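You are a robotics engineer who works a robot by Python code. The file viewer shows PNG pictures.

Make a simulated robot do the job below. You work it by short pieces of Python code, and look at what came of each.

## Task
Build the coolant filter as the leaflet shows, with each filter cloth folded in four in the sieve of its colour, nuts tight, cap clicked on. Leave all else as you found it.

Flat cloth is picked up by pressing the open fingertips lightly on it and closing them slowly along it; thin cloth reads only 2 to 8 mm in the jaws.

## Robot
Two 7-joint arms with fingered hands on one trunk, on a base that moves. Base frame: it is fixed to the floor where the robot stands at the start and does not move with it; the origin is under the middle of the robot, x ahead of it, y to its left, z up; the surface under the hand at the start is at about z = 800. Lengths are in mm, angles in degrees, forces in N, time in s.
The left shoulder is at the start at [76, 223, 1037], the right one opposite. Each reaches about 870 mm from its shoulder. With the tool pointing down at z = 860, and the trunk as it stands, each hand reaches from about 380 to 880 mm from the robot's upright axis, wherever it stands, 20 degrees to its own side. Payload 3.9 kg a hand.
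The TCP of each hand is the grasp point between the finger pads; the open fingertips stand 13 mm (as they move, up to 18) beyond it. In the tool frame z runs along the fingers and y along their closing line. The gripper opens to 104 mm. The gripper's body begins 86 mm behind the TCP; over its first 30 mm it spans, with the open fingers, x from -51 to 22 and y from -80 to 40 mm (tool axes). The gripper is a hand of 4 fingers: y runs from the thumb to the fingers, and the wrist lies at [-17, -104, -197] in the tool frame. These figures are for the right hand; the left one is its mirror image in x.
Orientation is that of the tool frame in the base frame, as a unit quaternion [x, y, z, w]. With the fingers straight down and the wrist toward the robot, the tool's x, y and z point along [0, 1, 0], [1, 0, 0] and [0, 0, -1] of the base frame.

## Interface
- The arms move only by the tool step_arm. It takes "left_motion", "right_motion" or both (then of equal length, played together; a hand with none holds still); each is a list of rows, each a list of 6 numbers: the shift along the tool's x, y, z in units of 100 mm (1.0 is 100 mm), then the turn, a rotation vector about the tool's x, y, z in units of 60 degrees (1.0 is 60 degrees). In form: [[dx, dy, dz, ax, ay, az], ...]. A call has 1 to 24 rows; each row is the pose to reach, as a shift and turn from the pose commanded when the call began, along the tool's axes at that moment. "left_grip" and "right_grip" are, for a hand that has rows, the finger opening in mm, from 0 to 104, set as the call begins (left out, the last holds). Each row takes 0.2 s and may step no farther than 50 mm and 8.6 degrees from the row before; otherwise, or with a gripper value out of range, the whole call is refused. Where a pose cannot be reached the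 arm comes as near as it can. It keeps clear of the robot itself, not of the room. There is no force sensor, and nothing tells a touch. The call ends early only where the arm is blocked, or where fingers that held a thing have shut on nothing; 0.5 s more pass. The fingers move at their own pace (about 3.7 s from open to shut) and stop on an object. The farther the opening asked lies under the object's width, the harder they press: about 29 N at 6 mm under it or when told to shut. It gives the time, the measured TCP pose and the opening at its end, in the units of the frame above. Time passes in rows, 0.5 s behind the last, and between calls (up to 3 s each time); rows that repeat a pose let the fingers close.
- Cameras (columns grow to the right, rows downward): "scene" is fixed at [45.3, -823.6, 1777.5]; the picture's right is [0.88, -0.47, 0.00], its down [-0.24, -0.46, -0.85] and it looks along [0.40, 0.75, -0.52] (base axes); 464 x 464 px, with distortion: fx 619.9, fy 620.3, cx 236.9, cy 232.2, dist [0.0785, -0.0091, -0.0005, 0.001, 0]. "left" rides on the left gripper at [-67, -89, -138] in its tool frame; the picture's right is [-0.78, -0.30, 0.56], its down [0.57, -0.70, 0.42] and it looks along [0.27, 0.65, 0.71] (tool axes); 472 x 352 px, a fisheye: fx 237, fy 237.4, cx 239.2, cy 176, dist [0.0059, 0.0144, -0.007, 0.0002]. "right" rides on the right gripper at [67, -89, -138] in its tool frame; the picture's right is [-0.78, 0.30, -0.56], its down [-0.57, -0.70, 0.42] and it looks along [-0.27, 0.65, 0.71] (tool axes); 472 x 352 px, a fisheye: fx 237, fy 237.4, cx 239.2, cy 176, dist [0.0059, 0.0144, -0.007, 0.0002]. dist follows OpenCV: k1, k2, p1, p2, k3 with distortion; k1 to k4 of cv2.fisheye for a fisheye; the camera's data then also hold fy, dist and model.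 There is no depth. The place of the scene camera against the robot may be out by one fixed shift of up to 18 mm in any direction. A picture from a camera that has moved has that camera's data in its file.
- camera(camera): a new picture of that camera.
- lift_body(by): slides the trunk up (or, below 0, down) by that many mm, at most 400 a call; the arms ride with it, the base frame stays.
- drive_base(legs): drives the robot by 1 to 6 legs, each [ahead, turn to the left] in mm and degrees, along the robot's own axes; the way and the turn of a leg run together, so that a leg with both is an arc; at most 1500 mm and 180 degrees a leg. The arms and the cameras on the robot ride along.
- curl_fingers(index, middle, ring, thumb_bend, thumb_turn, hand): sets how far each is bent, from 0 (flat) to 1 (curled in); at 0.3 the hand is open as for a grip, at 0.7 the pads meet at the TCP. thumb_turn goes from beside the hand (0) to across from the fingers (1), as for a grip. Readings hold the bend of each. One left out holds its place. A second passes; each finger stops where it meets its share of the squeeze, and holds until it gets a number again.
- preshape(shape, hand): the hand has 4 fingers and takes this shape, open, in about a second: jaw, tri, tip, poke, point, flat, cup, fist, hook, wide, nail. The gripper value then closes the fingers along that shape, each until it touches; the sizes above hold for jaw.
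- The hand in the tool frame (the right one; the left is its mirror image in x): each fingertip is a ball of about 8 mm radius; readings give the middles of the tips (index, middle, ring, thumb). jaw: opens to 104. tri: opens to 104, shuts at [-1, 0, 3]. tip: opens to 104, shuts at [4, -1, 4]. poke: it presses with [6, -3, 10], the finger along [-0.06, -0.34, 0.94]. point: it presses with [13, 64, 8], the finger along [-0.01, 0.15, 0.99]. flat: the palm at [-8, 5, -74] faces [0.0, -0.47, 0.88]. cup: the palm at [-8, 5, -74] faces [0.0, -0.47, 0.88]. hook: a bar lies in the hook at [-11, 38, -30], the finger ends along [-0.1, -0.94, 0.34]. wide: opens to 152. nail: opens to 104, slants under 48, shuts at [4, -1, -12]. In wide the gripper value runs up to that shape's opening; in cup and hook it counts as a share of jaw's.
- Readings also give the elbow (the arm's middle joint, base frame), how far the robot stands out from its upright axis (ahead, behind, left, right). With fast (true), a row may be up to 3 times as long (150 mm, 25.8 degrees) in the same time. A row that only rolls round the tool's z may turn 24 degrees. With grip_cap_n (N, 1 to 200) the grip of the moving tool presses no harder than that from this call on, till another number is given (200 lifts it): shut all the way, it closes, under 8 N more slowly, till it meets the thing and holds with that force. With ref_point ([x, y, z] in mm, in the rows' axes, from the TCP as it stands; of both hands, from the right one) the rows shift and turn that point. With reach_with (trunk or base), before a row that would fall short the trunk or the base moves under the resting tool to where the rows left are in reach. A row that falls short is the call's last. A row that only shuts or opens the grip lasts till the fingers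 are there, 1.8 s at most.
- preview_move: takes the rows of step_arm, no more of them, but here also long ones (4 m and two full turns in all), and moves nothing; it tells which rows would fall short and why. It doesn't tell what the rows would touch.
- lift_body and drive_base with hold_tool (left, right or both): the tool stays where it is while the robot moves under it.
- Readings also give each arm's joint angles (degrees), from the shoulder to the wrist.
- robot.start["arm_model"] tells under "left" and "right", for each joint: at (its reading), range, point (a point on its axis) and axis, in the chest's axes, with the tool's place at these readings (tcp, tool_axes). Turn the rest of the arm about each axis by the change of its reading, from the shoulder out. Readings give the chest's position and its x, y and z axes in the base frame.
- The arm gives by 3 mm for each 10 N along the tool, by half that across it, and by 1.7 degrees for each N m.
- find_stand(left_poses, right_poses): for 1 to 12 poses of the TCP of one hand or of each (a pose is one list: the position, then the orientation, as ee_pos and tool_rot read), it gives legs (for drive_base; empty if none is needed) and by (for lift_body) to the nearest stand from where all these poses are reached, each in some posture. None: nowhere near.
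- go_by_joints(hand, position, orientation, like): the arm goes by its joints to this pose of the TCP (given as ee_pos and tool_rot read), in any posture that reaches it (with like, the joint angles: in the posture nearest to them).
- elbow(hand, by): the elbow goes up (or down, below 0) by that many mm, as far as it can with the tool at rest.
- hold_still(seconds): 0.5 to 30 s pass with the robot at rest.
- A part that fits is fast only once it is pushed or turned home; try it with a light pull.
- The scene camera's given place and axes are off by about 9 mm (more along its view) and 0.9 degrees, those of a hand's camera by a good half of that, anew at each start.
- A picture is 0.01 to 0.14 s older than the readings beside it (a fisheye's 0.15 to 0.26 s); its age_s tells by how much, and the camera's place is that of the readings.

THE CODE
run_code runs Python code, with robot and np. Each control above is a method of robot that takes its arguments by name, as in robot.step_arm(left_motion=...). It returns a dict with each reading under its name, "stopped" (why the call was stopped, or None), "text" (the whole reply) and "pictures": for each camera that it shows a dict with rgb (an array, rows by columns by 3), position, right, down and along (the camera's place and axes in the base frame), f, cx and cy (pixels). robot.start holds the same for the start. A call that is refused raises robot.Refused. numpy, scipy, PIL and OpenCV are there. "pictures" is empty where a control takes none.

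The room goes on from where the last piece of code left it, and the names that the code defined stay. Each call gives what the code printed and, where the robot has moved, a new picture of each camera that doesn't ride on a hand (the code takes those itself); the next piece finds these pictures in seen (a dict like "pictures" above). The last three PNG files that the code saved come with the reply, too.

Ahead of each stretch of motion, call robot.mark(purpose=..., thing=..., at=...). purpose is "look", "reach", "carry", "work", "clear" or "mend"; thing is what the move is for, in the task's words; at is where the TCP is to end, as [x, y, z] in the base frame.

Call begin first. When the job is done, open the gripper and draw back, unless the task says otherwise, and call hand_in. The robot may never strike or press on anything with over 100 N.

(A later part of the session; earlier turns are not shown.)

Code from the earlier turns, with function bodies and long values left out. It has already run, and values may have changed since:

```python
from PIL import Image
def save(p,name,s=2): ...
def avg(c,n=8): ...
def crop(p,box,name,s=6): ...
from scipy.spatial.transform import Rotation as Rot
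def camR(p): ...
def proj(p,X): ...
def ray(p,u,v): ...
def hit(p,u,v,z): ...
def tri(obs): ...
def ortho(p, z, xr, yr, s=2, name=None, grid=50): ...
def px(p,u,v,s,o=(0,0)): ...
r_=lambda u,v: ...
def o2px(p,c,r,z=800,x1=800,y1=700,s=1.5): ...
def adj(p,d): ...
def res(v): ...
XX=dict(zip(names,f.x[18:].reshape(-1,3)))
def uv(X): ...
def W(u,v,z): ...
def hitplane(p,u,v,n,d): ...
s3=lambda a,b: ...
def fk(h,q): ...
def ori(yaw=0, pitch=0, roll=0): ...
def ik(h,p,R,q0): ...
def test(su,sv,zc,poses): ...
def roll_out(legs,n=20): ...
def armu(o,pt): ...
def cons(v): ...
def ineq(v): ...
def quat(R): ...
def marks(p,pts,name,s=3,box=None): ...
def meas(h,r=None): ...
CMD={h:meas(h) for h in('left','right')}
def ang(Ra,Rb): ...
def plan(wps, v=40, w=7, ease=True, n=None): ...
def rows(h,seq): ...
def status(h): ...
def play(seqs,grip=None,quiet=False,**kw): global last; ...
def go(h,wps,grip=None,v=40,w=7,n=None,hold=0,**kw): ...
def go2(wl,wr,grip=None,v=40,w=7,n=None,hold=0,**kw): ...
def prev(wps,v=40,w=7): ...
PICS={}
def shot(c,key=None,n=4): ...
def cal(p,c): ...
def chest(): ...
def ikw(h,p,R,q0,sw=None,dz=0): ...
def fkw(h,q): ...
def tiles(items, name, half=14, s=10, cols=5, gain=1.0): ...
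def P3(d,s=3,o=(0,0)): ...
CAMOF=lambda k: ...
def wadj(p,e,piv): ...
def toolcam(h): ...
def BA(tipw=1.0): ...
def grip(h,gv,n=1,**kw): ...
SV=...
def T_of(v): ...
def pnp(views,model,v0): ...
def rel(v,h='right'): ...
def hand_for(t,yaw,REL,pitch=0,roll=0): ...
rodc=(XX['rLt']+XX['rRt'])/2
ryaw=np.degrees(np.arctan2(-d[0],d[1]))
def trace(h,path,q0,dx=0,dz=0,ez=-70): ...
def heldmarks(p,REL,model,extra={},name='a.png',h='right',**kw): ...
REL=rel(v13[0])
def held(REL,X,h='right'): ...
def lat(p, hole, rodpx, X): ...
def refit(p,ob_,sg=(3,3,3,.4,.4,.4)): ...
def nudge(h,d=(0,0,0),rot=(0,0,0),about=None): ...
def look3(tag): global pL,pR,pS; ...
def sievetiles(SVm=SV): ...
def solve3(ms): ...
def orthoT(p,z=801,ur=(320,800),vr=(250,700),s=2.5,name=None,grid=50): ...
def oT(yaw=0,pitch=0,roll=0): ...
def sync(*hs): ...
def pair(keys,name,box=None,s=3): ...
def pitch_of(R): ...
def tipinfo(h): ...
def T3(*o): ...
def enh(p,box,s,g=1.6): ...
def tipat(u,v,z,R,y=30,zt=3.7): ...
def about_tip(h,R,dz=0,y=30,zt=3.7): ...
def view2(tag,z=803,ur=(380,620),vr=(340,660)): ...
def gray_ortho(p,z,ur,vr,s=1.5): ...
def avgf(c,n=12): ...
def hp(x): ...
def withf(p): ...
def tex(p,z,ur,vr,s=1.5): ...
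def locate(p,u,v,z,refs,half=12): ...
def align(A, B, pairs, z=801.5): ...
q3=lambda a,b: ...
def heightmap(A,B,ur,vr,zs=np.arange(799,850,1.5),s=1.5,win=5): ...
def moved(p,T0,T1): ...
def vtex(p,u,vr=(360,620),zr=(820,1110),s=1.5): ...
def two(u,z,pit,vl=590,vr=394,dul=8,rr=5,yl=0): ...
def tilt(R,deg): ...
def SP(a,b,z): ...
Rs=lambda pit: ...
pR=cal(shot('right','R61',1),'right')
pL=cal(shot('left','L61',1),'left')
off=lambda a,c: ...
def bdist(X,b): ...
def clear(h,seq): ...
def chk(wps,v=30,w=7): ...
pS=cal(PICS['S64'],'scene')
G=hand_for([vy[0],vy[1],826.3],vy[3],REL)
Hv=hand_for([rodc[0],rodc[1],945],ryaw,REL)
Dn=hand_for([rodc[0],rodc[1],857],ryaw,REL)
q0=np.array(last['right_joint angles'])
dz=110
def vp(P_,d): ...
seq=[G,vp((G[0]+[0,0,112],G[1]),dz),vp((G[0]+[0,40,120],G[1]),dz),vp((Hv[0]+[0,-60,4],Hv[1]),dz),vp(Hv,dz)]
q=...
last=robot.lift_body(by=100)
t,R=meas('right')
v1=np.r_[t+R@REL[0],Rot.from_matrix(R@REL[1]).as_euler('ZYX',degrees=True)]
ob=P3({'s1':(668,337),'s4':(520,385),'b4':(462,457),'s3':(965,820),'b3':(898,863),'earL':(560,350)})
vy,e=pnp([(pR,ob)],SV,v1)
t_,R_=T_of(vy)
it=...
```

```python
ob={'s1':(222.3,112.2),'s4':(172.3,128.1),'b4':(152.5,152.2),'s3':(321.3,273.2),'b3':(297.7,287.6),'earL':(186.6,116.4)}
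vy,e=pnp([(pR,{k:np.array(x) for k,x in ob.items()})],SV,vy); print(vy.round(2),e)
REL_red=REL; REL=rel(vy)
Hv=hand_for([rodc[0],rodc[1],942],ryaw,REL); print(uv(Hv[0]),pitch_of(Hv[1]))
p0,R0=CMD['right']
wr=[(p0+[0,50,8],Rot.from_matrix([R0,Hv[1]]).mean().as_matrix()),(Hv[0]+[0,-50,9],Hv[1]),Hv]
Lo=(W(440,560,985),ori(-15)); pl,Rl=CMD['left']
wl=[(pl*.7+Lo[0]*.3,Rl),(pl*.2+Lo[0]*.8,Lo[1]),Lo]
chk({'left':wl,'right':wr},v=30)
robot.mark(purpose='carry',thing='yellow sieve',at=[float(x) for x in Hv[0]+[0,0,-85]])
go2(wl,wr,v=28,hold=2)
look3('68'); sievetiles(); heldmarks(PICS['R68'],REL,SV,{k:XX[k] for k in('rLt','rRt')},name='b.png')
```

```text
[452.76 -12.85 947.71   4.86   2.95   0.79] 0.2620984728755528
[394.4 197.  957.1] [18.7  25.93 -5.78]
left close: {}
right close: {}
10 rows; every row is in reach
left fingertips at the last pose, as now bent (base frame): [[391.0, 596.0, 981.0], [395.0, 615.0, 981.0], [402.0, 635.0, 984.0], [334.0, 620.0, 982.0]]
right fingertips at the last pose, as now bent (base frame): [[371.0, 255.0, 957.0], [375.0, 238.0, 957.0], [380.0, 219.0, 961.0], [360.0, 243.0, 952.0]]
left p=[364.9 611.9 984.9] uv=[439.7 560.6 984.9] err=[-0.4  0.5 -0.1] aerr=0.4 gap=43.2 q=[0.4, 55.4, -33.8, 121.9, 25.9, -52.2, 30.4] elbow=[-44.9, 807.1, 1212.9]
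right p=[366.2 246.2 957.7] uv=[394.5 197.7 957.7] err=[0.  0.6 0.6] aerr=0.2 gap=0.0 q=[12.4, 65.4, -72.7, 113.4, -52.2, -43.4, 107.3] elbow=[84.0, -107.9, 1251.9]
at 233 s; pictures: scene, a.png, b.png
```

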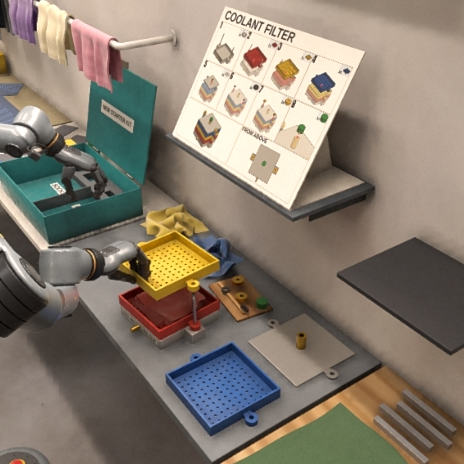

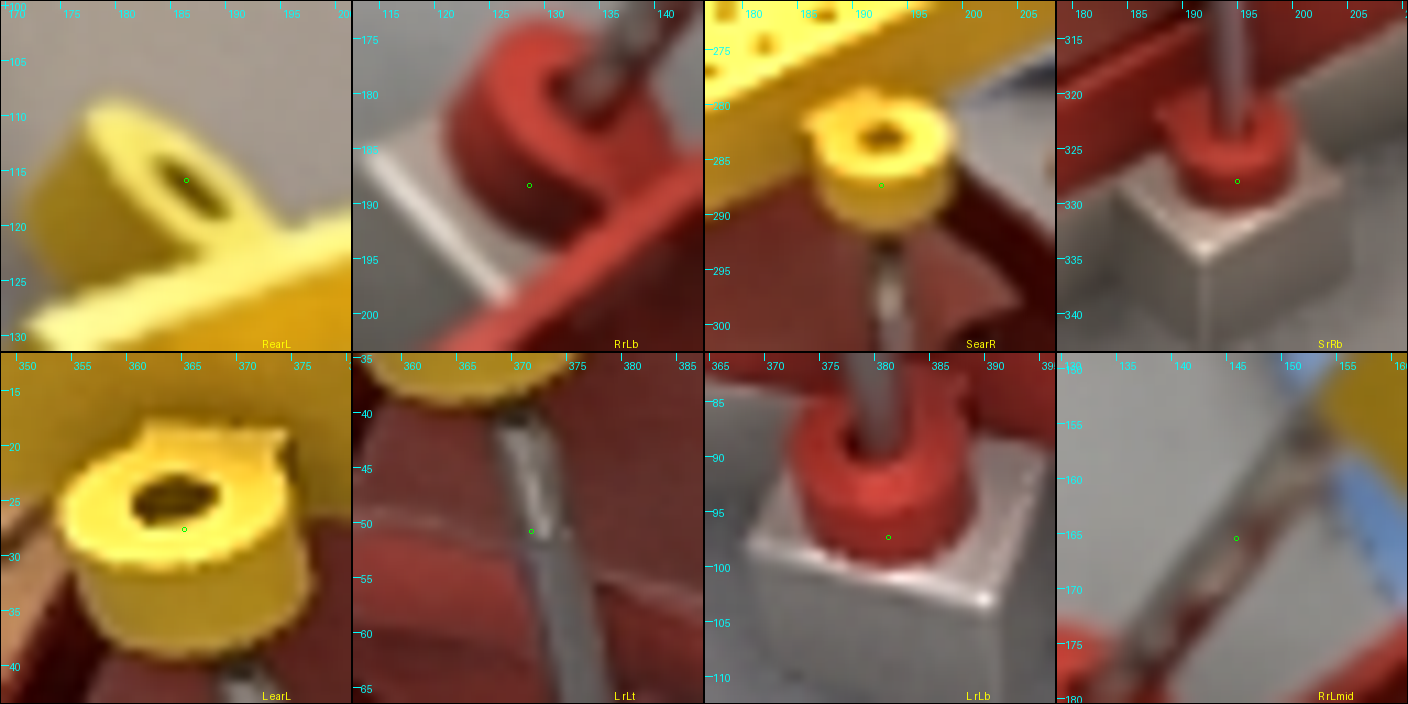

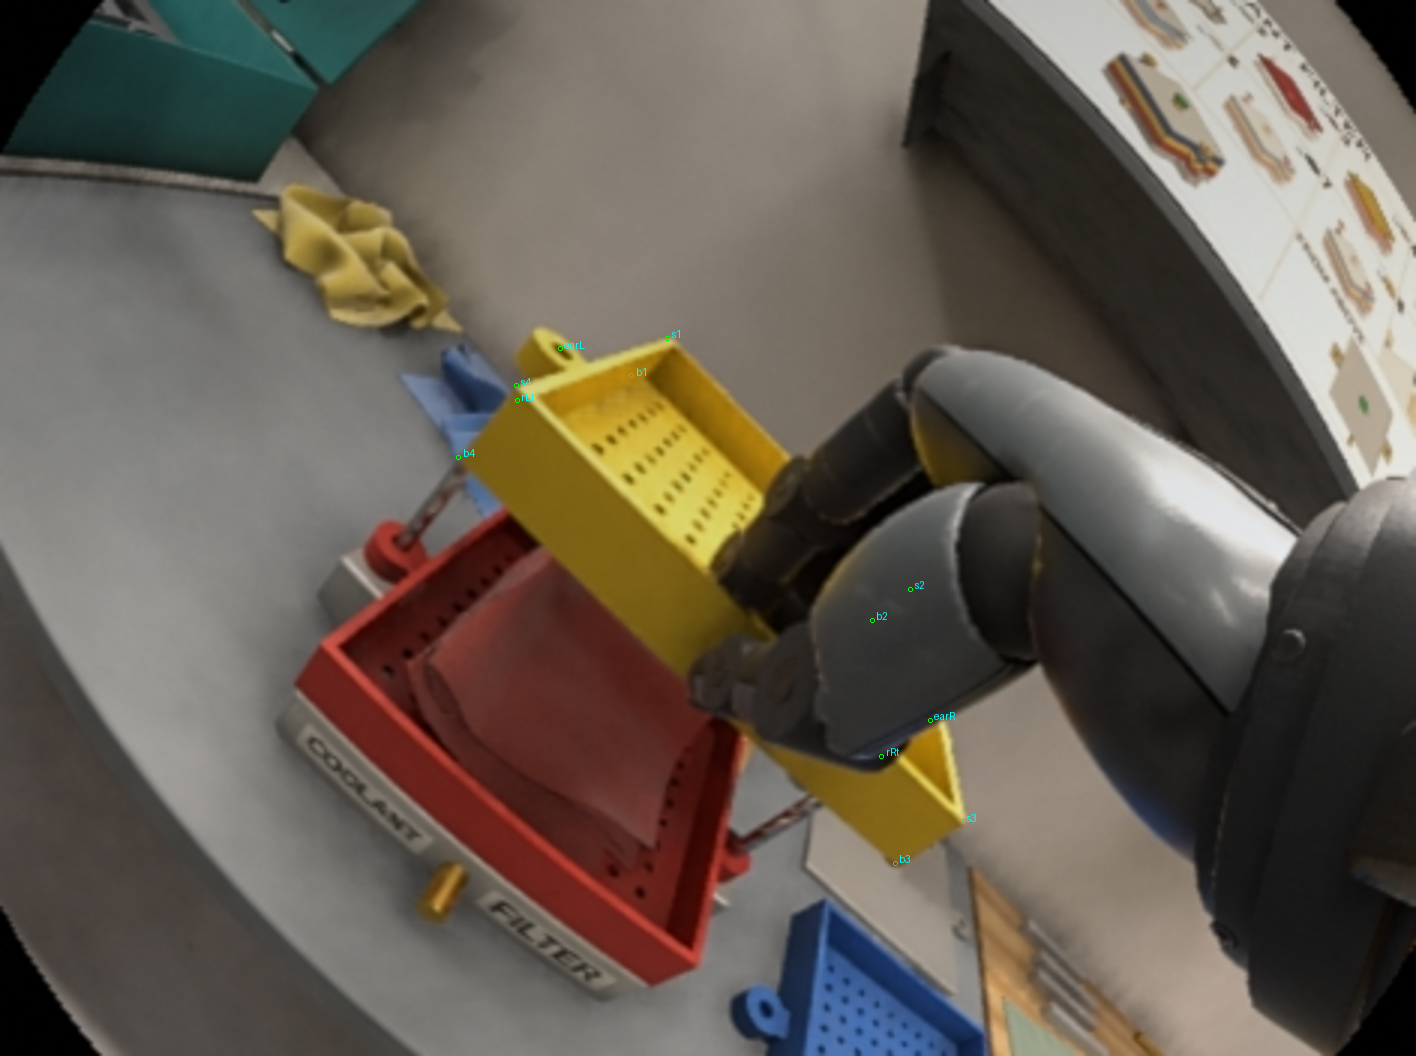

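```python
def offs(Rh,Rr,Sh,Sr,Lh,Lr):
    a=lat(pR,Rh,Rr,XX['rLt']); b=lat(pS,Sh,Sr,XX['rRt']); c=lat(pL,Lh,Lr,XX['rLt']); print(a,b,c)
    s=solve3([(np.mean(a[0]),a[1],XX['rLt']),(np.mean(b[0]),b[1],XX['rRt']),(np.mean(c[0]),c[1],XX['rLt'])]); print('held part off by dx,dy,yaw',s.round(2)); return s
s_=offs((186.7,116.7),[(134.7,179.2),(142.3,170),(148.8,162)],(192.7,283),[(193.3,298),(194.3,318)],(364.4,25),[(371,42),(373.6,55),(380.3,84)])
it=[('R rod',pR,(143,169)),('R rodR',pR,(257,274)),('S rod',pS,(193.5,302)),('L rod',pL,(373,52))]
tiles(it,'a.png',half=14,s=13,cols=4,gain=1.4)
```

```text
(array([-1.23, -0.61, -0.33]), array([-0.42 ,  0.908])) (array([-0.27, -0.19]), array([-0.924,  0.383])) (array([2.33, 1.58, 2.51]), array([0.779, 0.627]))
held part off by dx,dy,yaw [ 1.32  0.09 -0.66]
at 233 s; pictures: a.png
```

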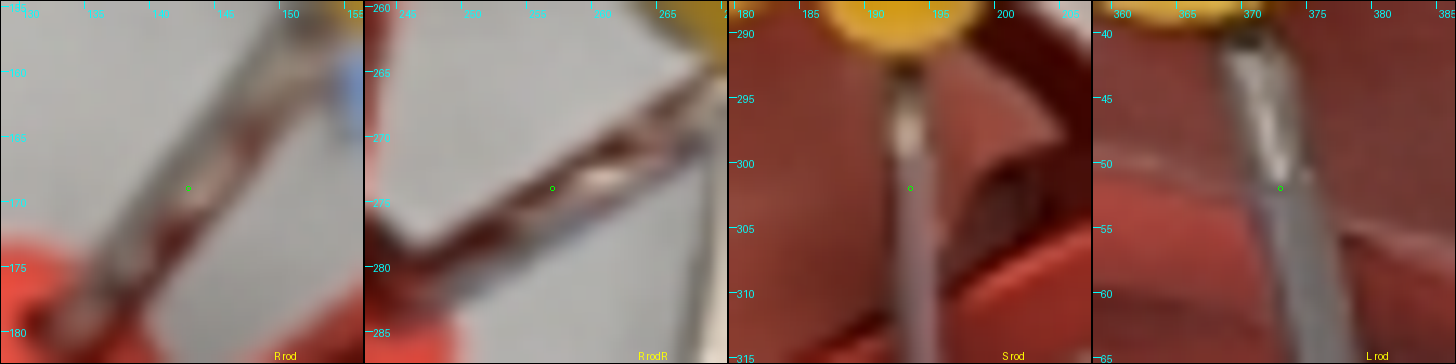

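```python
P_=nudge('right',(-s_[0],-s_[1],-8),(0,0,-s_[2]),about=[rodc[0],rodc[1],942])
go('right',P_,n=3,hold=2)
look3('69')
tiles([('R earL',pR,(186.7,116.7)),('R rod',pR,(140,166)),('S',pS,(193,294)),('L',pL,(368,42))],'a.png',half=17,s=11,cols=4,gain=1.3)
```

```text
right p=[365.  244.  949.4] uv=[393.  195.6 949.4] err=[-0.1 -0.5  0.3] aerr=0.5 gap=0.0 q=[12.0, 65.0, -72.7, 111.8, -54.1, -42.5, 108.6] elbow=[82.0, -107.1, 1249.9]
at 234 s; pictures: scene, a.png
```

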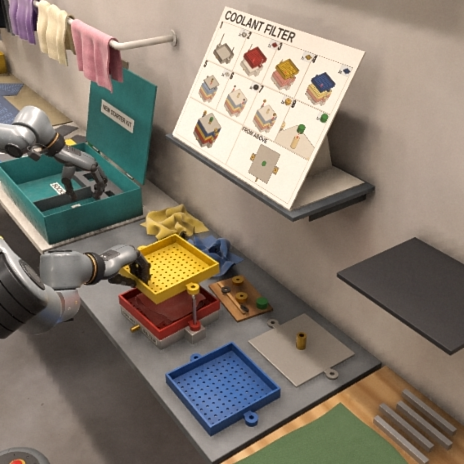

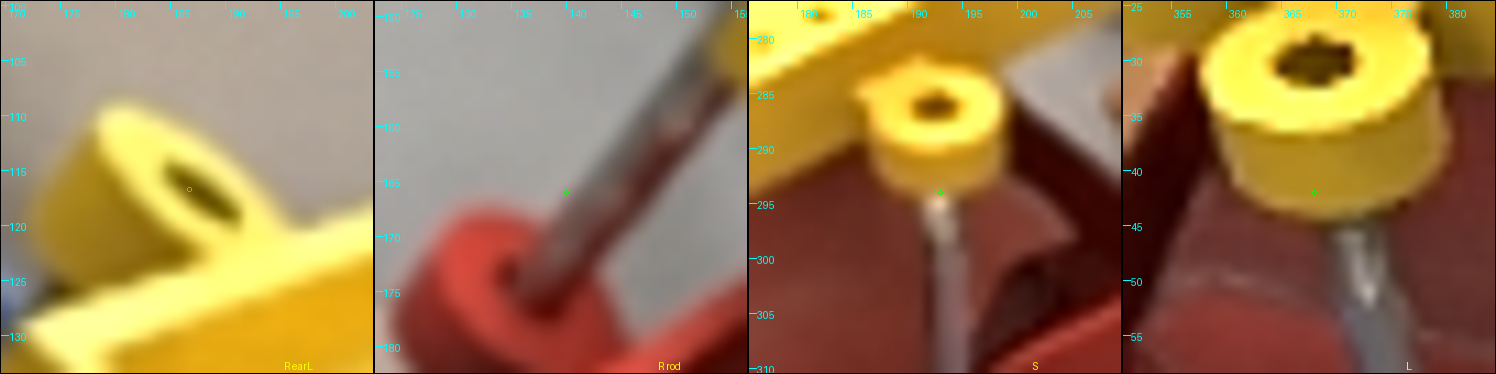

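```python
s_=offs((187.8,117.2),[(138,173.5),(143.3,166.5),(151,157)],(192.6,286.1),[(193.2,297),(193.8,308)],(368.1,30),[(372.2,47),(373.8,55)])
```

```text
(array([-3.09, -3.18, -2.96]), array([-0.422,  0.907])) (array([0.16, 0.31]), array([-0.924,  0.382])) (array([-0.43, -0.85]), array([0.785, 0.619]))
held part off by dx,dy,yaw [-0.16 -3.1  -0.88]
at 234 s; pictures: none, as the robot has not moved
```

```python
def tilecmp(keys,pts,name='a.png'):
    it=[(k+n,PICS[k],x) for k in keys for n,x in pts.items()]; tiles(it,name,half=8,s=14,cols=len(pts),gain=1.1)
PICS['R69b']=shot('right')
tilecmp(['R67','R68','R69','R69b'],ob)
print(last['right_fingertips'])
```

```text
[[6.9, 6.6, 4.7], [-10.9, 4.0, 3.8], [-30.4, 2.0, -0.2], [-0.1, -8.6, 2.3]]
at 234 s; pictures: a.png
```

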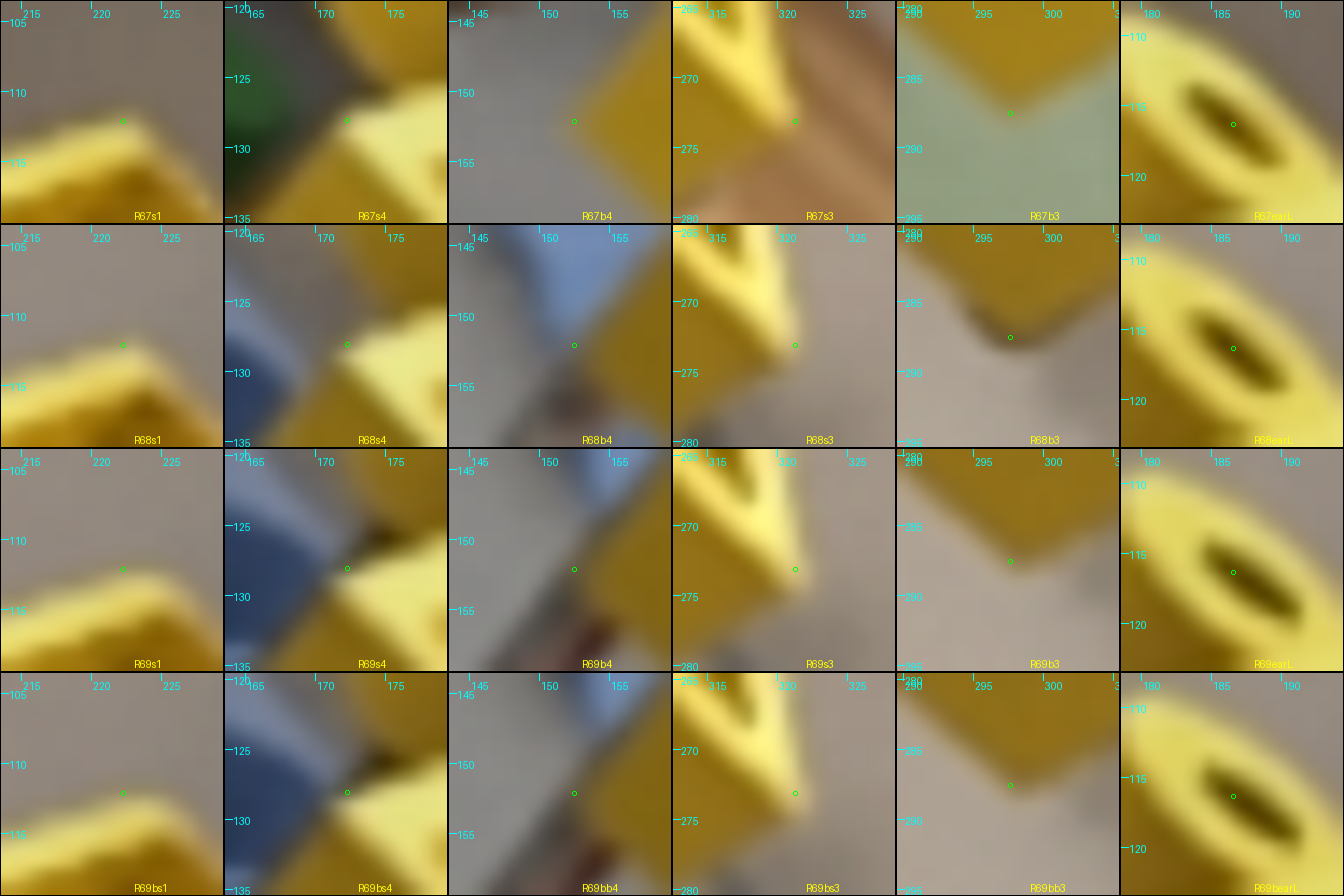

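```python
P_=nudge('right',(-s_[0],-s_[1]*0.85,0),(0,0,-s_[2]*0.85),about=[rodc[0],rodc[1],934])
go('right',P_,n=2,hold=1)
look3('70')
tiles([('R earL',pR,(186.7,116.7)),('R rod',pR,(140,166)),('S',pS,(193,294)),('L',pL,(368,42))],'a.png',half=17,s=11,cols=4,gain=1.3)
```

```text
right p=[366.  246.2 949.9] uv=[394.3 197.7 949.9] err=[0.5 0.1 0.8] aerr=0.2 gap=0.0 q=[12.4, 65.2, -72.7, 111.7, -54.0, -41.3, 108.8] elbow=[84.1, -106.9, 1251.0]
at 235 s; pictures: scene, a.png
```

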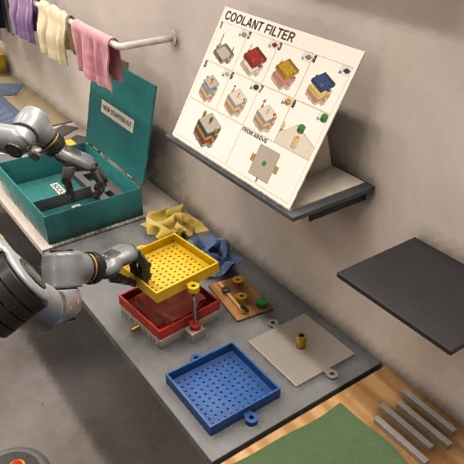

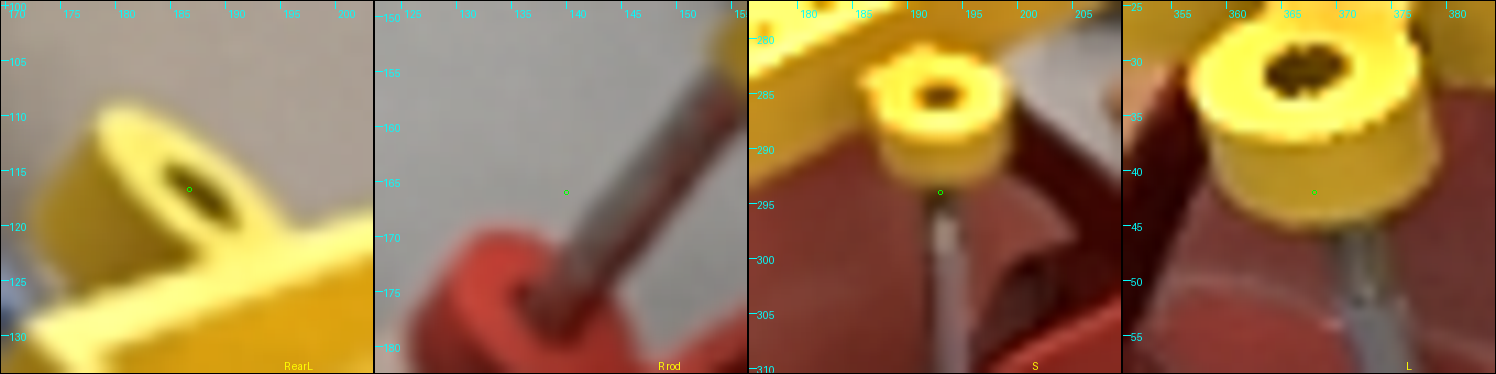

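```python
s_=offs((187.9,117.3),[(139.6,175),(145.2,167.3),(153,157.5)],(193.0,285.2),[(193.4,297),(193.9,308)],(367.2,30.8),[(372.4,47),(373.9,55)])
```

```text
(array([-1.01, -1.33, -1.22]), array([-0.436,  0.9  ])) (array([-0.37, -0.43]), array([-0.924,  0.383])) (array([1.18, 0.64]), array([0.782, 0.623]))
held part off by dx,dy,yaw [ 0.83 -0.72 -0.44]
at 235 s; pictures: none, as the robot has not moved
```

```python
P_=nudge('right',(-0.6,0.5,0),(0,0,0.3),about=[rodc[0],rodc[1],934])
play({'right':[(P_[0]+[0,0,-d],P_[1]) for d in (0.5,2,5,8,11,14,17,17)]})
look3('71')
tiles([('R earL',pR,(186.7,116.7)),('R s3',pR,(321,273)),('S',pS,(193,294)),('L',pL,(370,44))],'a.png',half=17,s=11,cols=4,gain=1.3)
```

```text
right p=[365.3 246.4 933.2] uv=[393.6 198.  933.2] err=[0.3 0.3 1.1] aerr=0.4 gap=0.0 q=[12.8, 63.5, -73.7, 108.2, -57.3, -40.6, 111.7] elbow=[84.9, -102.1, 1242.8]
at 237 s; pictures: scene, a.png
```

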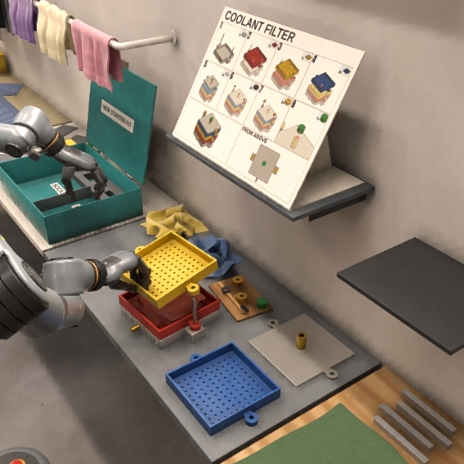

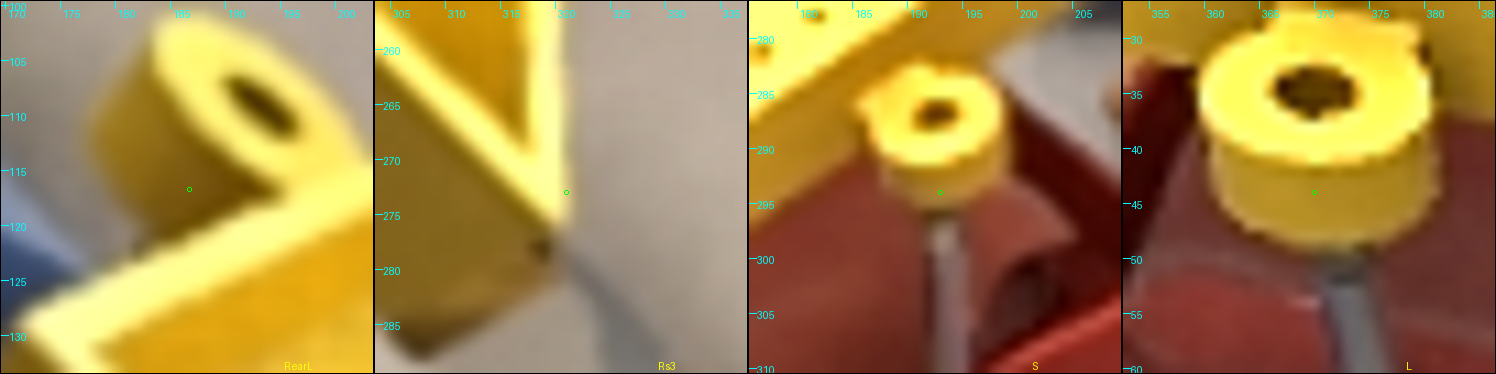

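```python
save(pR,'b.png',3)
tiles([('R rod',pR,(146,158)),('R rod2',pR,(163,138)),('R rodR',pR,(257,268)),('S',pS,(193,294))],'a.png',half=17,s=11,cols=4,gain=1.3)
```

```text
at 237 s; pictures: b.png, a.png
```

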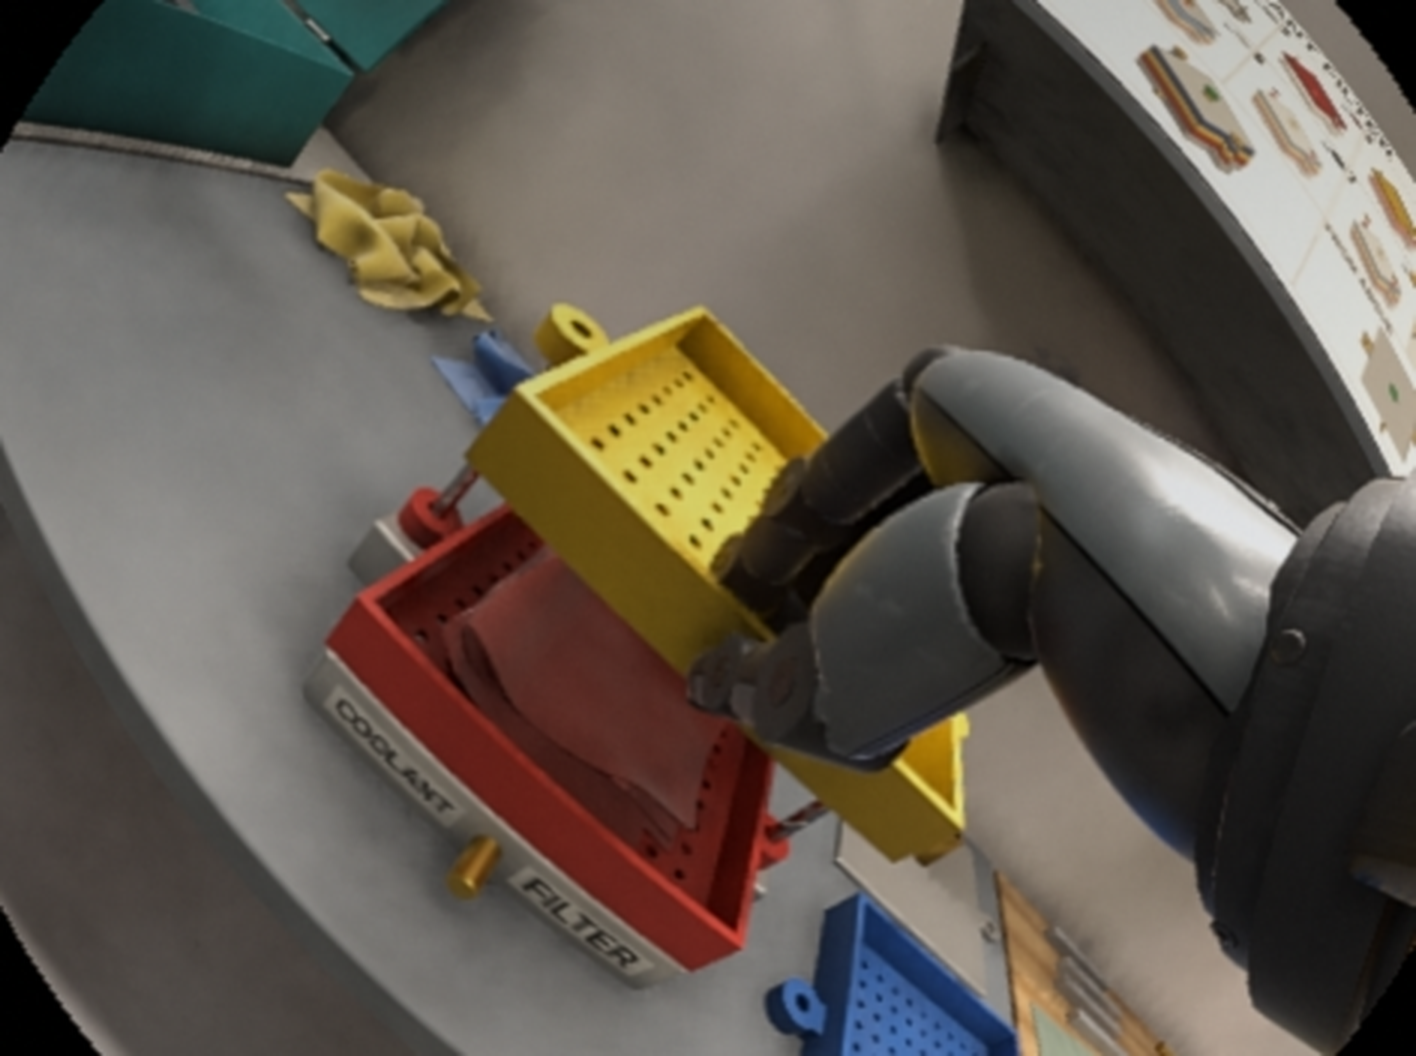

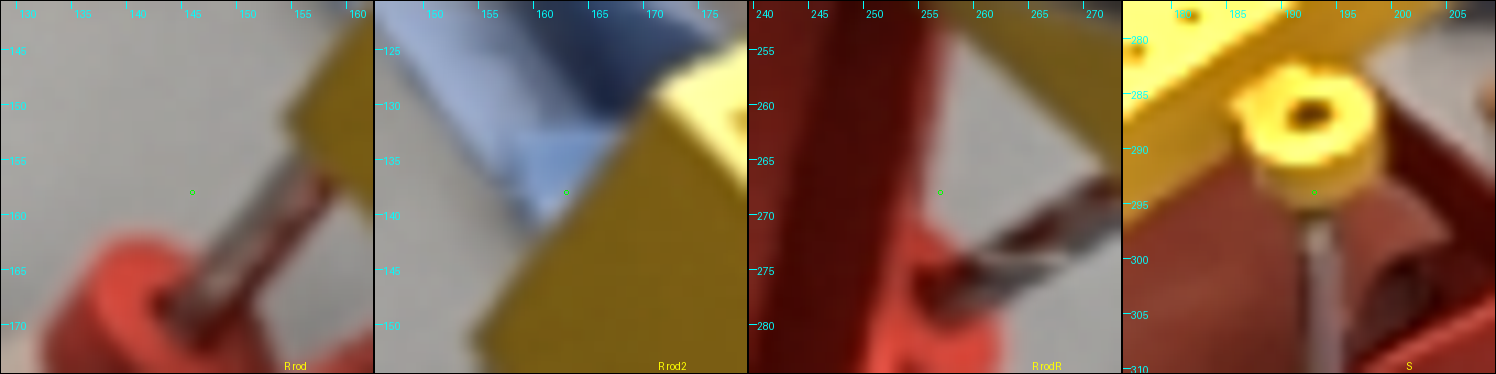

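```python
s_=offs((193.2,109.2),[(146.8,167.5),(151.5,162),(156,156.5)],(192.6,286.9),[(193.4,299),(193.9,308)],(370.1,34.7),[(372.7,52),(374.2,58)])
vr0=np.array([rodc[0],rodc[1],830.7,ryaw,0,0]); t_,R_=T_of(vr0)
R70=cal(PICS['R70'],'right')
it=[('70 '+n,R70,proj(R70,t_+R_@np.array(SV[n]))[0]) for n in ('s4','b4','s3','b3','earL')]+[('70 rodR',R70,(258,277))]+[('71 '+n,pR,proj(pR,t_+R_@np.array(SV[n]))[0]) for n in ('s4','b4','s3','b3','earL')]+[('70 rodR2',R70,(268,271))]
tiles(it,'a.png',half=9,s=13,cols=6,gain=1.5)
```

```text
(array([2.37, 2.68, 2.74]), array([-0.448,  0.894])) (array([0.47, 0.61]), array([-0.924,  0.382])) (array([-2.24, -2.12]), array([0.787, 0.617]))
held part off by dx,dy,yaw [-1.7   1.52  1.11]
at 237 s; pictures: a.png
```

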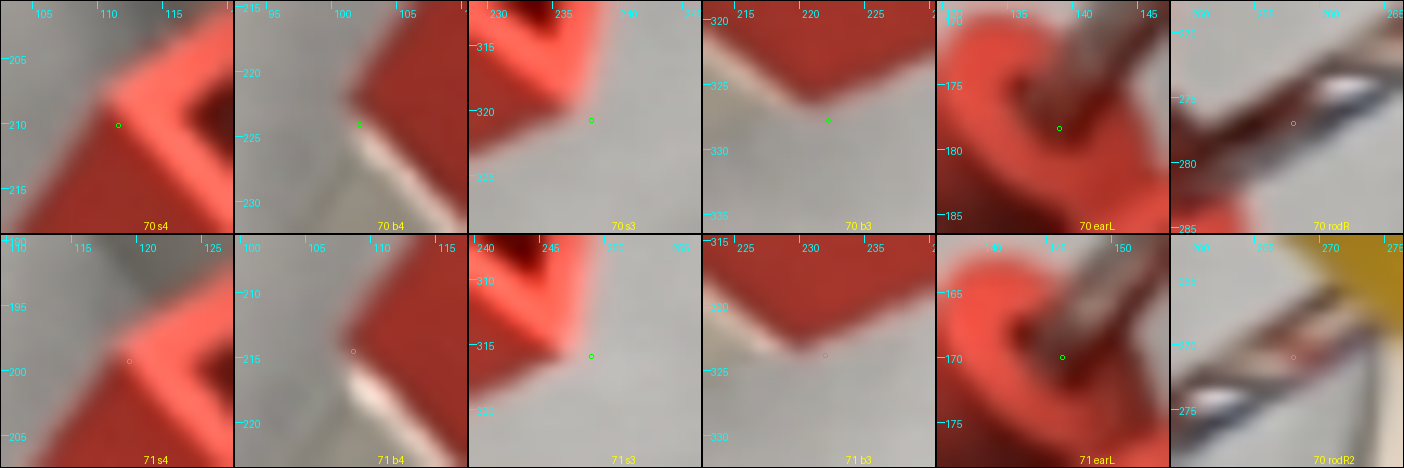

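```python
robot.mark(purpose='mend',thing='yellow sieve, line the ears up with the rods',at=[float(x) for x in CMD['right'][0]+[0,0,9]])
go('right',nudge('right',(0,-0.5,9)),n=3,hold=1)
look3('72')
def eartiles(c=((189,115),(146,164),(193,294),(370,44))):
    tiles([('R earL',pR,c[0]),('R rod',pR,c[1]),('S',pS,c[2]),('L',pL,c[3])],'a.png',half=16,s=12,cols=4,gain=1.15)
eartiles()
```

```text
right p=[365.  245.2 941. ] uv=[393.2 196.8 941. ] err=[ 0.  -0.4 -0.1] aerr=0.3 gap=0.0 q=[12.7, 64.7, -73.5, 110.0, -55.8, -40.8, 110.4] elbow=[85.0, -105.0, 1247.9]
at 237 s; pictures: scene, a.png
```

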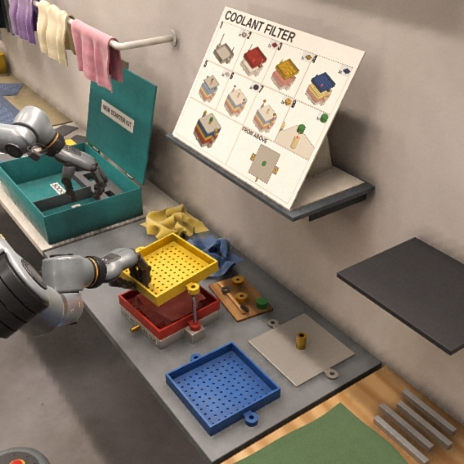

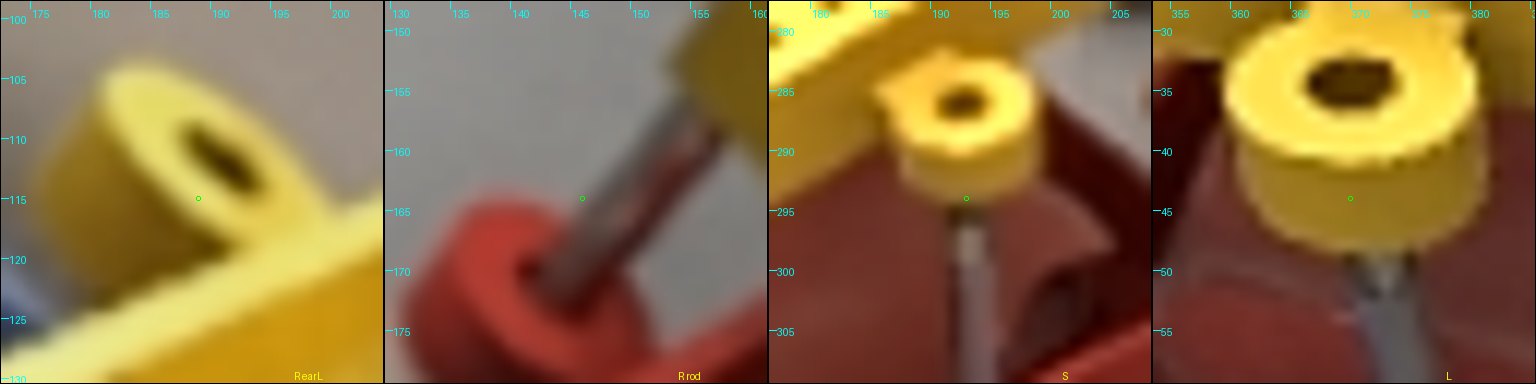

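```python
def sievefit(guess=None,names=('s1','s4','b4','s3','b3','earL'),sn=('s1','s2','s3','b2','b3','earR')):
    t,R=meas('right'); v1=guess if guess is not None else np.r_[t+R@REL[0],Rot.from_matrix(R@REL[1]).as_euler('ZYX',degrees=True)]
    t_,R_=T_of(v1)
    it=[('R '+n,pR,proj(pR,t_+R_@np.array(SV[n]))[0]) for n in names]+[('S '+n,pS,proj(pS,t_+R_@np.array(SV[n]))[0]) for n in sn]
    tiles(it,'a.png',half=9,s=13,cols=6); return v1
t,R=meas('right'); v1=np.r_[t+R@REL[0]+[0,0,6],Rot.from_matrix(R@REL[1]).as_euler('ZYX',degrees=True)+[0,-4.5,0]]
sievefit(v1)
```

```text
at 237 s; pictures: a.png
```

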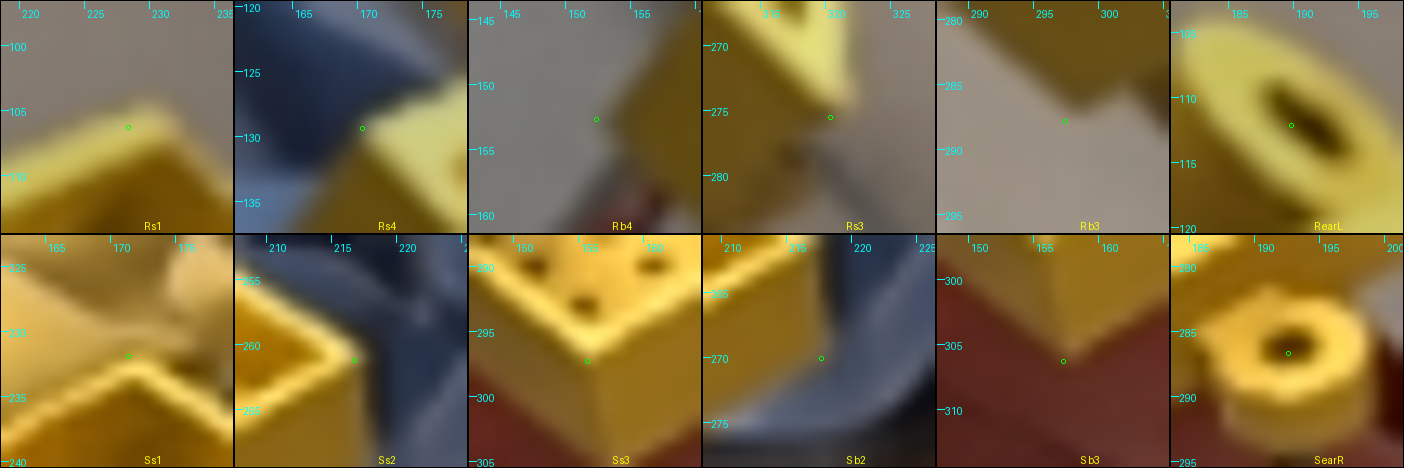

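```python
ob={'s1':(230.3,105.2),'s4':(170.5,129.2),'b4':(153.3,153),'s3':(321,275),'b3':(298.3,287.6),'earL':(190.8,111.8)}
vy,e=pnp([(pR,{k:np.array(x) for k,x in ob.items()})],SV,v1); print(vy.round(2),e)
s_=offs((190.8,111.8),[(144.3,170.3),(149,164),(154.5,157.5)],(192.6,286.0),[(193.4,299),(193.9,308)],(370.1,34.3),[(372.7,52),(374.2,58)])
t_,R_=T_of(vy); print('mouth - top',(R_@[0,0,-12]).round(2), 'ear z',(t_+R_@[0,101.4,0])[2],(t_+R_@[0,-101.4,0])[2])
```

```text
[447.48 264.73 933.74  14.1   -5.53  -0.63] 0.21602058564595536
(array([2.22, 1.94, 2.21]), array([-0.448,  0.894])) (array([0.37, 0.52]), array([-0.924,  0.382])) (array([-2.36, -2.24]), array([0.787, 0.616]))
held part off by dx,dy,yaw [-1.66  1.05  1.03]
mouth - top [  1.15   0.15 -11.94] ear z 932.6323933449519 934.8531345838533
at 237 s; pictures: none, as the robot has not moved
```

```python
REL=rel(vy)
Rd=Rot.from_euler('ZYX',[vy[3]-1.15,0,0],degrees=True).as_matrix()@R_.T
rv=np.degrees(Rot.from_matrix(Rd).as_rotvec())
go('right',nudge('right',(0.5,-1.1,2.5),rv,about=t_),n=4,hold=2)
look3('73'); eartiles(((190,112),(144,168),(193,294),(370,44)))
```

```text
right p=[366.3 245.7 952.3] uv=[394.6 197.2 952.3] err=[ 0.1 -0.6  0.6] aerr=0.2 gap=0.0 q=[15.5, 66.7, -74.4, 115.2, -42.2, -41.5, 102.0] elbow=[94.0, -109.1, 1260.0]
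at 239 s; pictures: scene, a.png
```

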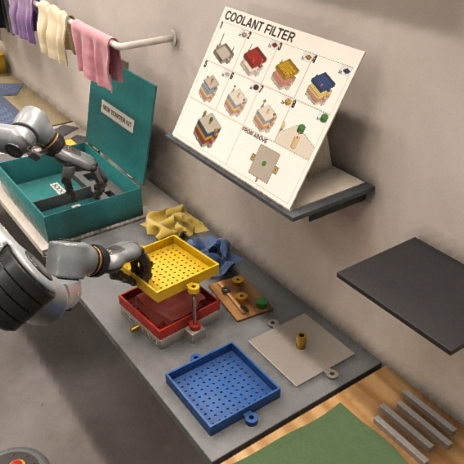

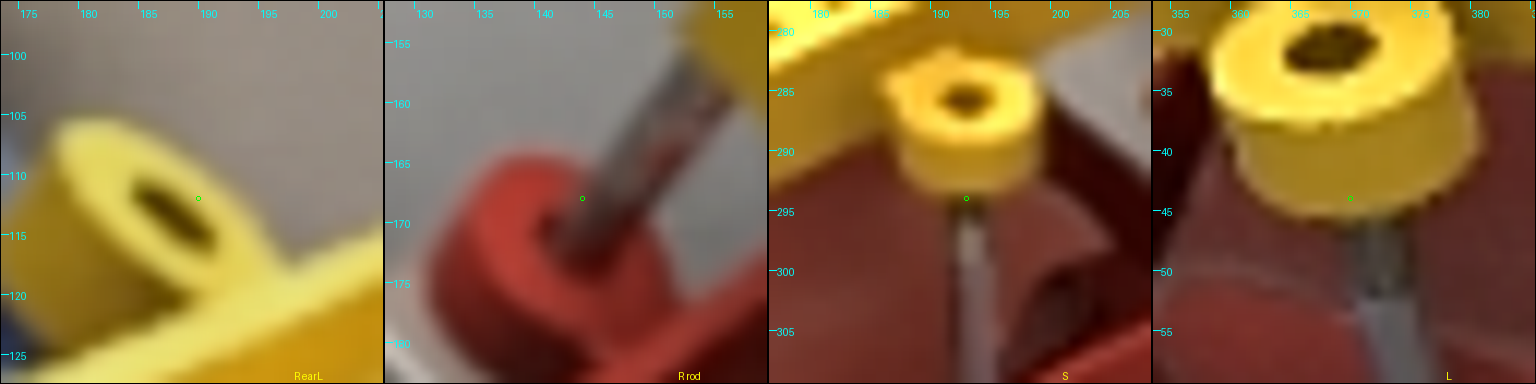

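```python
t,R=meas('right'); v1=np.r_[t+R@REL[0]+[0,0,-2],Rot.from_matrix(R@REL[1]).as_euler('ZYX',degrees=True)+[0,1.7,0]]
sievefit(v1)
s_=offs((188.0,113.6),[(144.7,171),(149.3,164.5),(154.3,158)],(193.3,290.5),[(193.3,297),(193.9,307)],(370.8,40.3),[(372.6,48),(374,56)])
```

```text
(array([1.12, 0.95, 1.12]), array([-0.444,  0.896])) (array([-0.68, -0.42]), array([-0.924,  0.383])) (array([-0.17, -0.83]), array([0.785, 0.62 ]))
held part off by dx,dy,yaw [-0.04  0.87  0.63]
at 239 s; pictures: a.png
```

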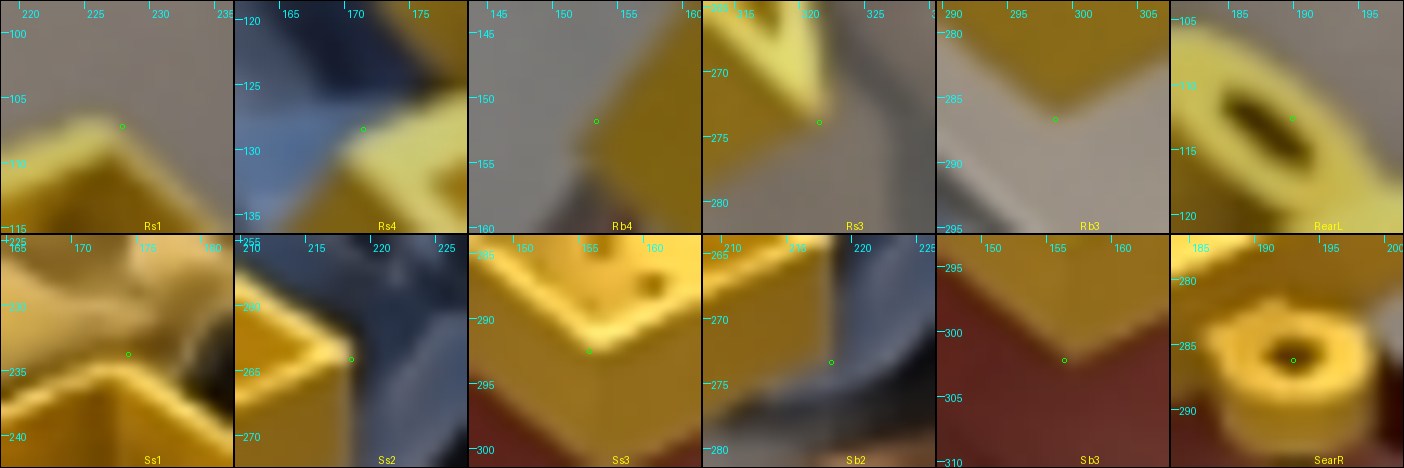

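```python
cen=np.array([rodc[0],rodc[1],931.])
P0=nudge('right',(0,-0.8,0),(0,0,-0.5),about=cen)
def wig(P0,items,cen):
    out=[]
    for dx,dy,dz,yw in items:
        Q=Rot.from_euler('z',yw,degrees=True).as_matrix(); out.append((cen+Q@(P0[0]-cen)+[dx,dy,dz],Q@P0[1]))
    return out
items=[(0,0,-1,0),(0,0,-3,0),(0,0,-4.5,0),(1,0,-5.2,0),(0,1,-5.8,0),(-1,0,-6.4,0),(0,-1,-7,0),(0,0,-7.5,0),(0,0,-7.5,0)]
play({'right':wig(P0,items,cen)})
look3('74'); eartiles(((190,112),(146,166),(193,294),(370,44)))
```

```text
right p=[366.5 246.4 944.7] uv=[394.8 197.8 944.7] err=[0.4 0.2 0.5] aerr=0.3 gap=0.0 q=[14.8, 65.5, -74.1, 113.6, -43.3, -41.3, 103.0] elbow=[92.1, -106.1, 1254.0]
at 241 s; pictures: scene, a.png
```

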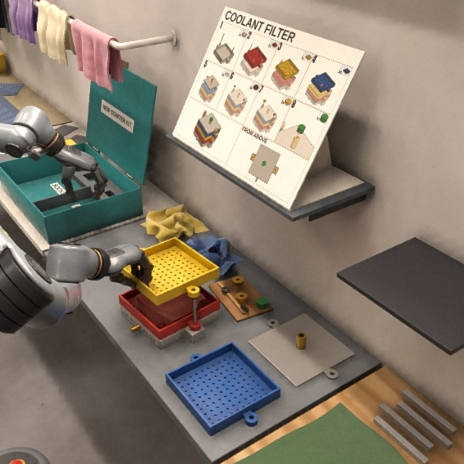

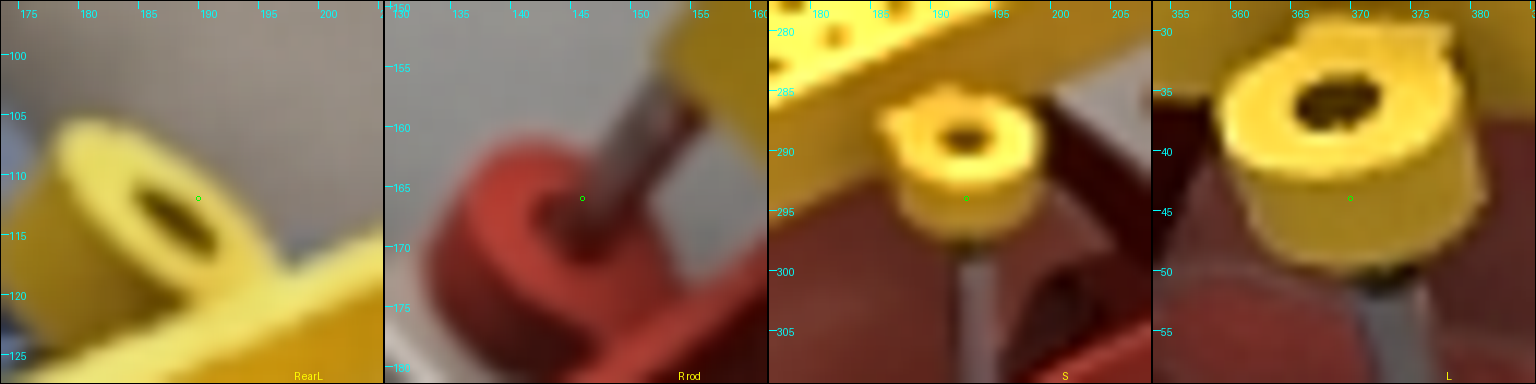

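```python
robot.mark(purpose='carry',thing='yellow sieve',at=[float(x) for x in CMD['right'][0]+[0,0,-70]])
P_=CMD['right']; play({'right':[(P_[0]+[0,0,-d],P_[1]) for d in (3,7,12,18,25,32,36)]})
look3('75'); save(pR,'b.png',2); Image.fromarray(np.hstack([enh(pS,(105,230,235,360),6),enh(pL,(320,0,450,130),6)])).save('c.png')
```

```text
right p=[366.4 246.5 908.6] uv=[394.8 197.9 908.6] err=[0.3 0.3 0.4] aerr=0.3 gap=0.0 q=[14.2, 61.2, -75.0, 105.9, -48.9, -39.3, 107.9] elbow=[92.0, -95.0, 1235.0]
at 242 s; pictures: scene, b.png, c.png
```

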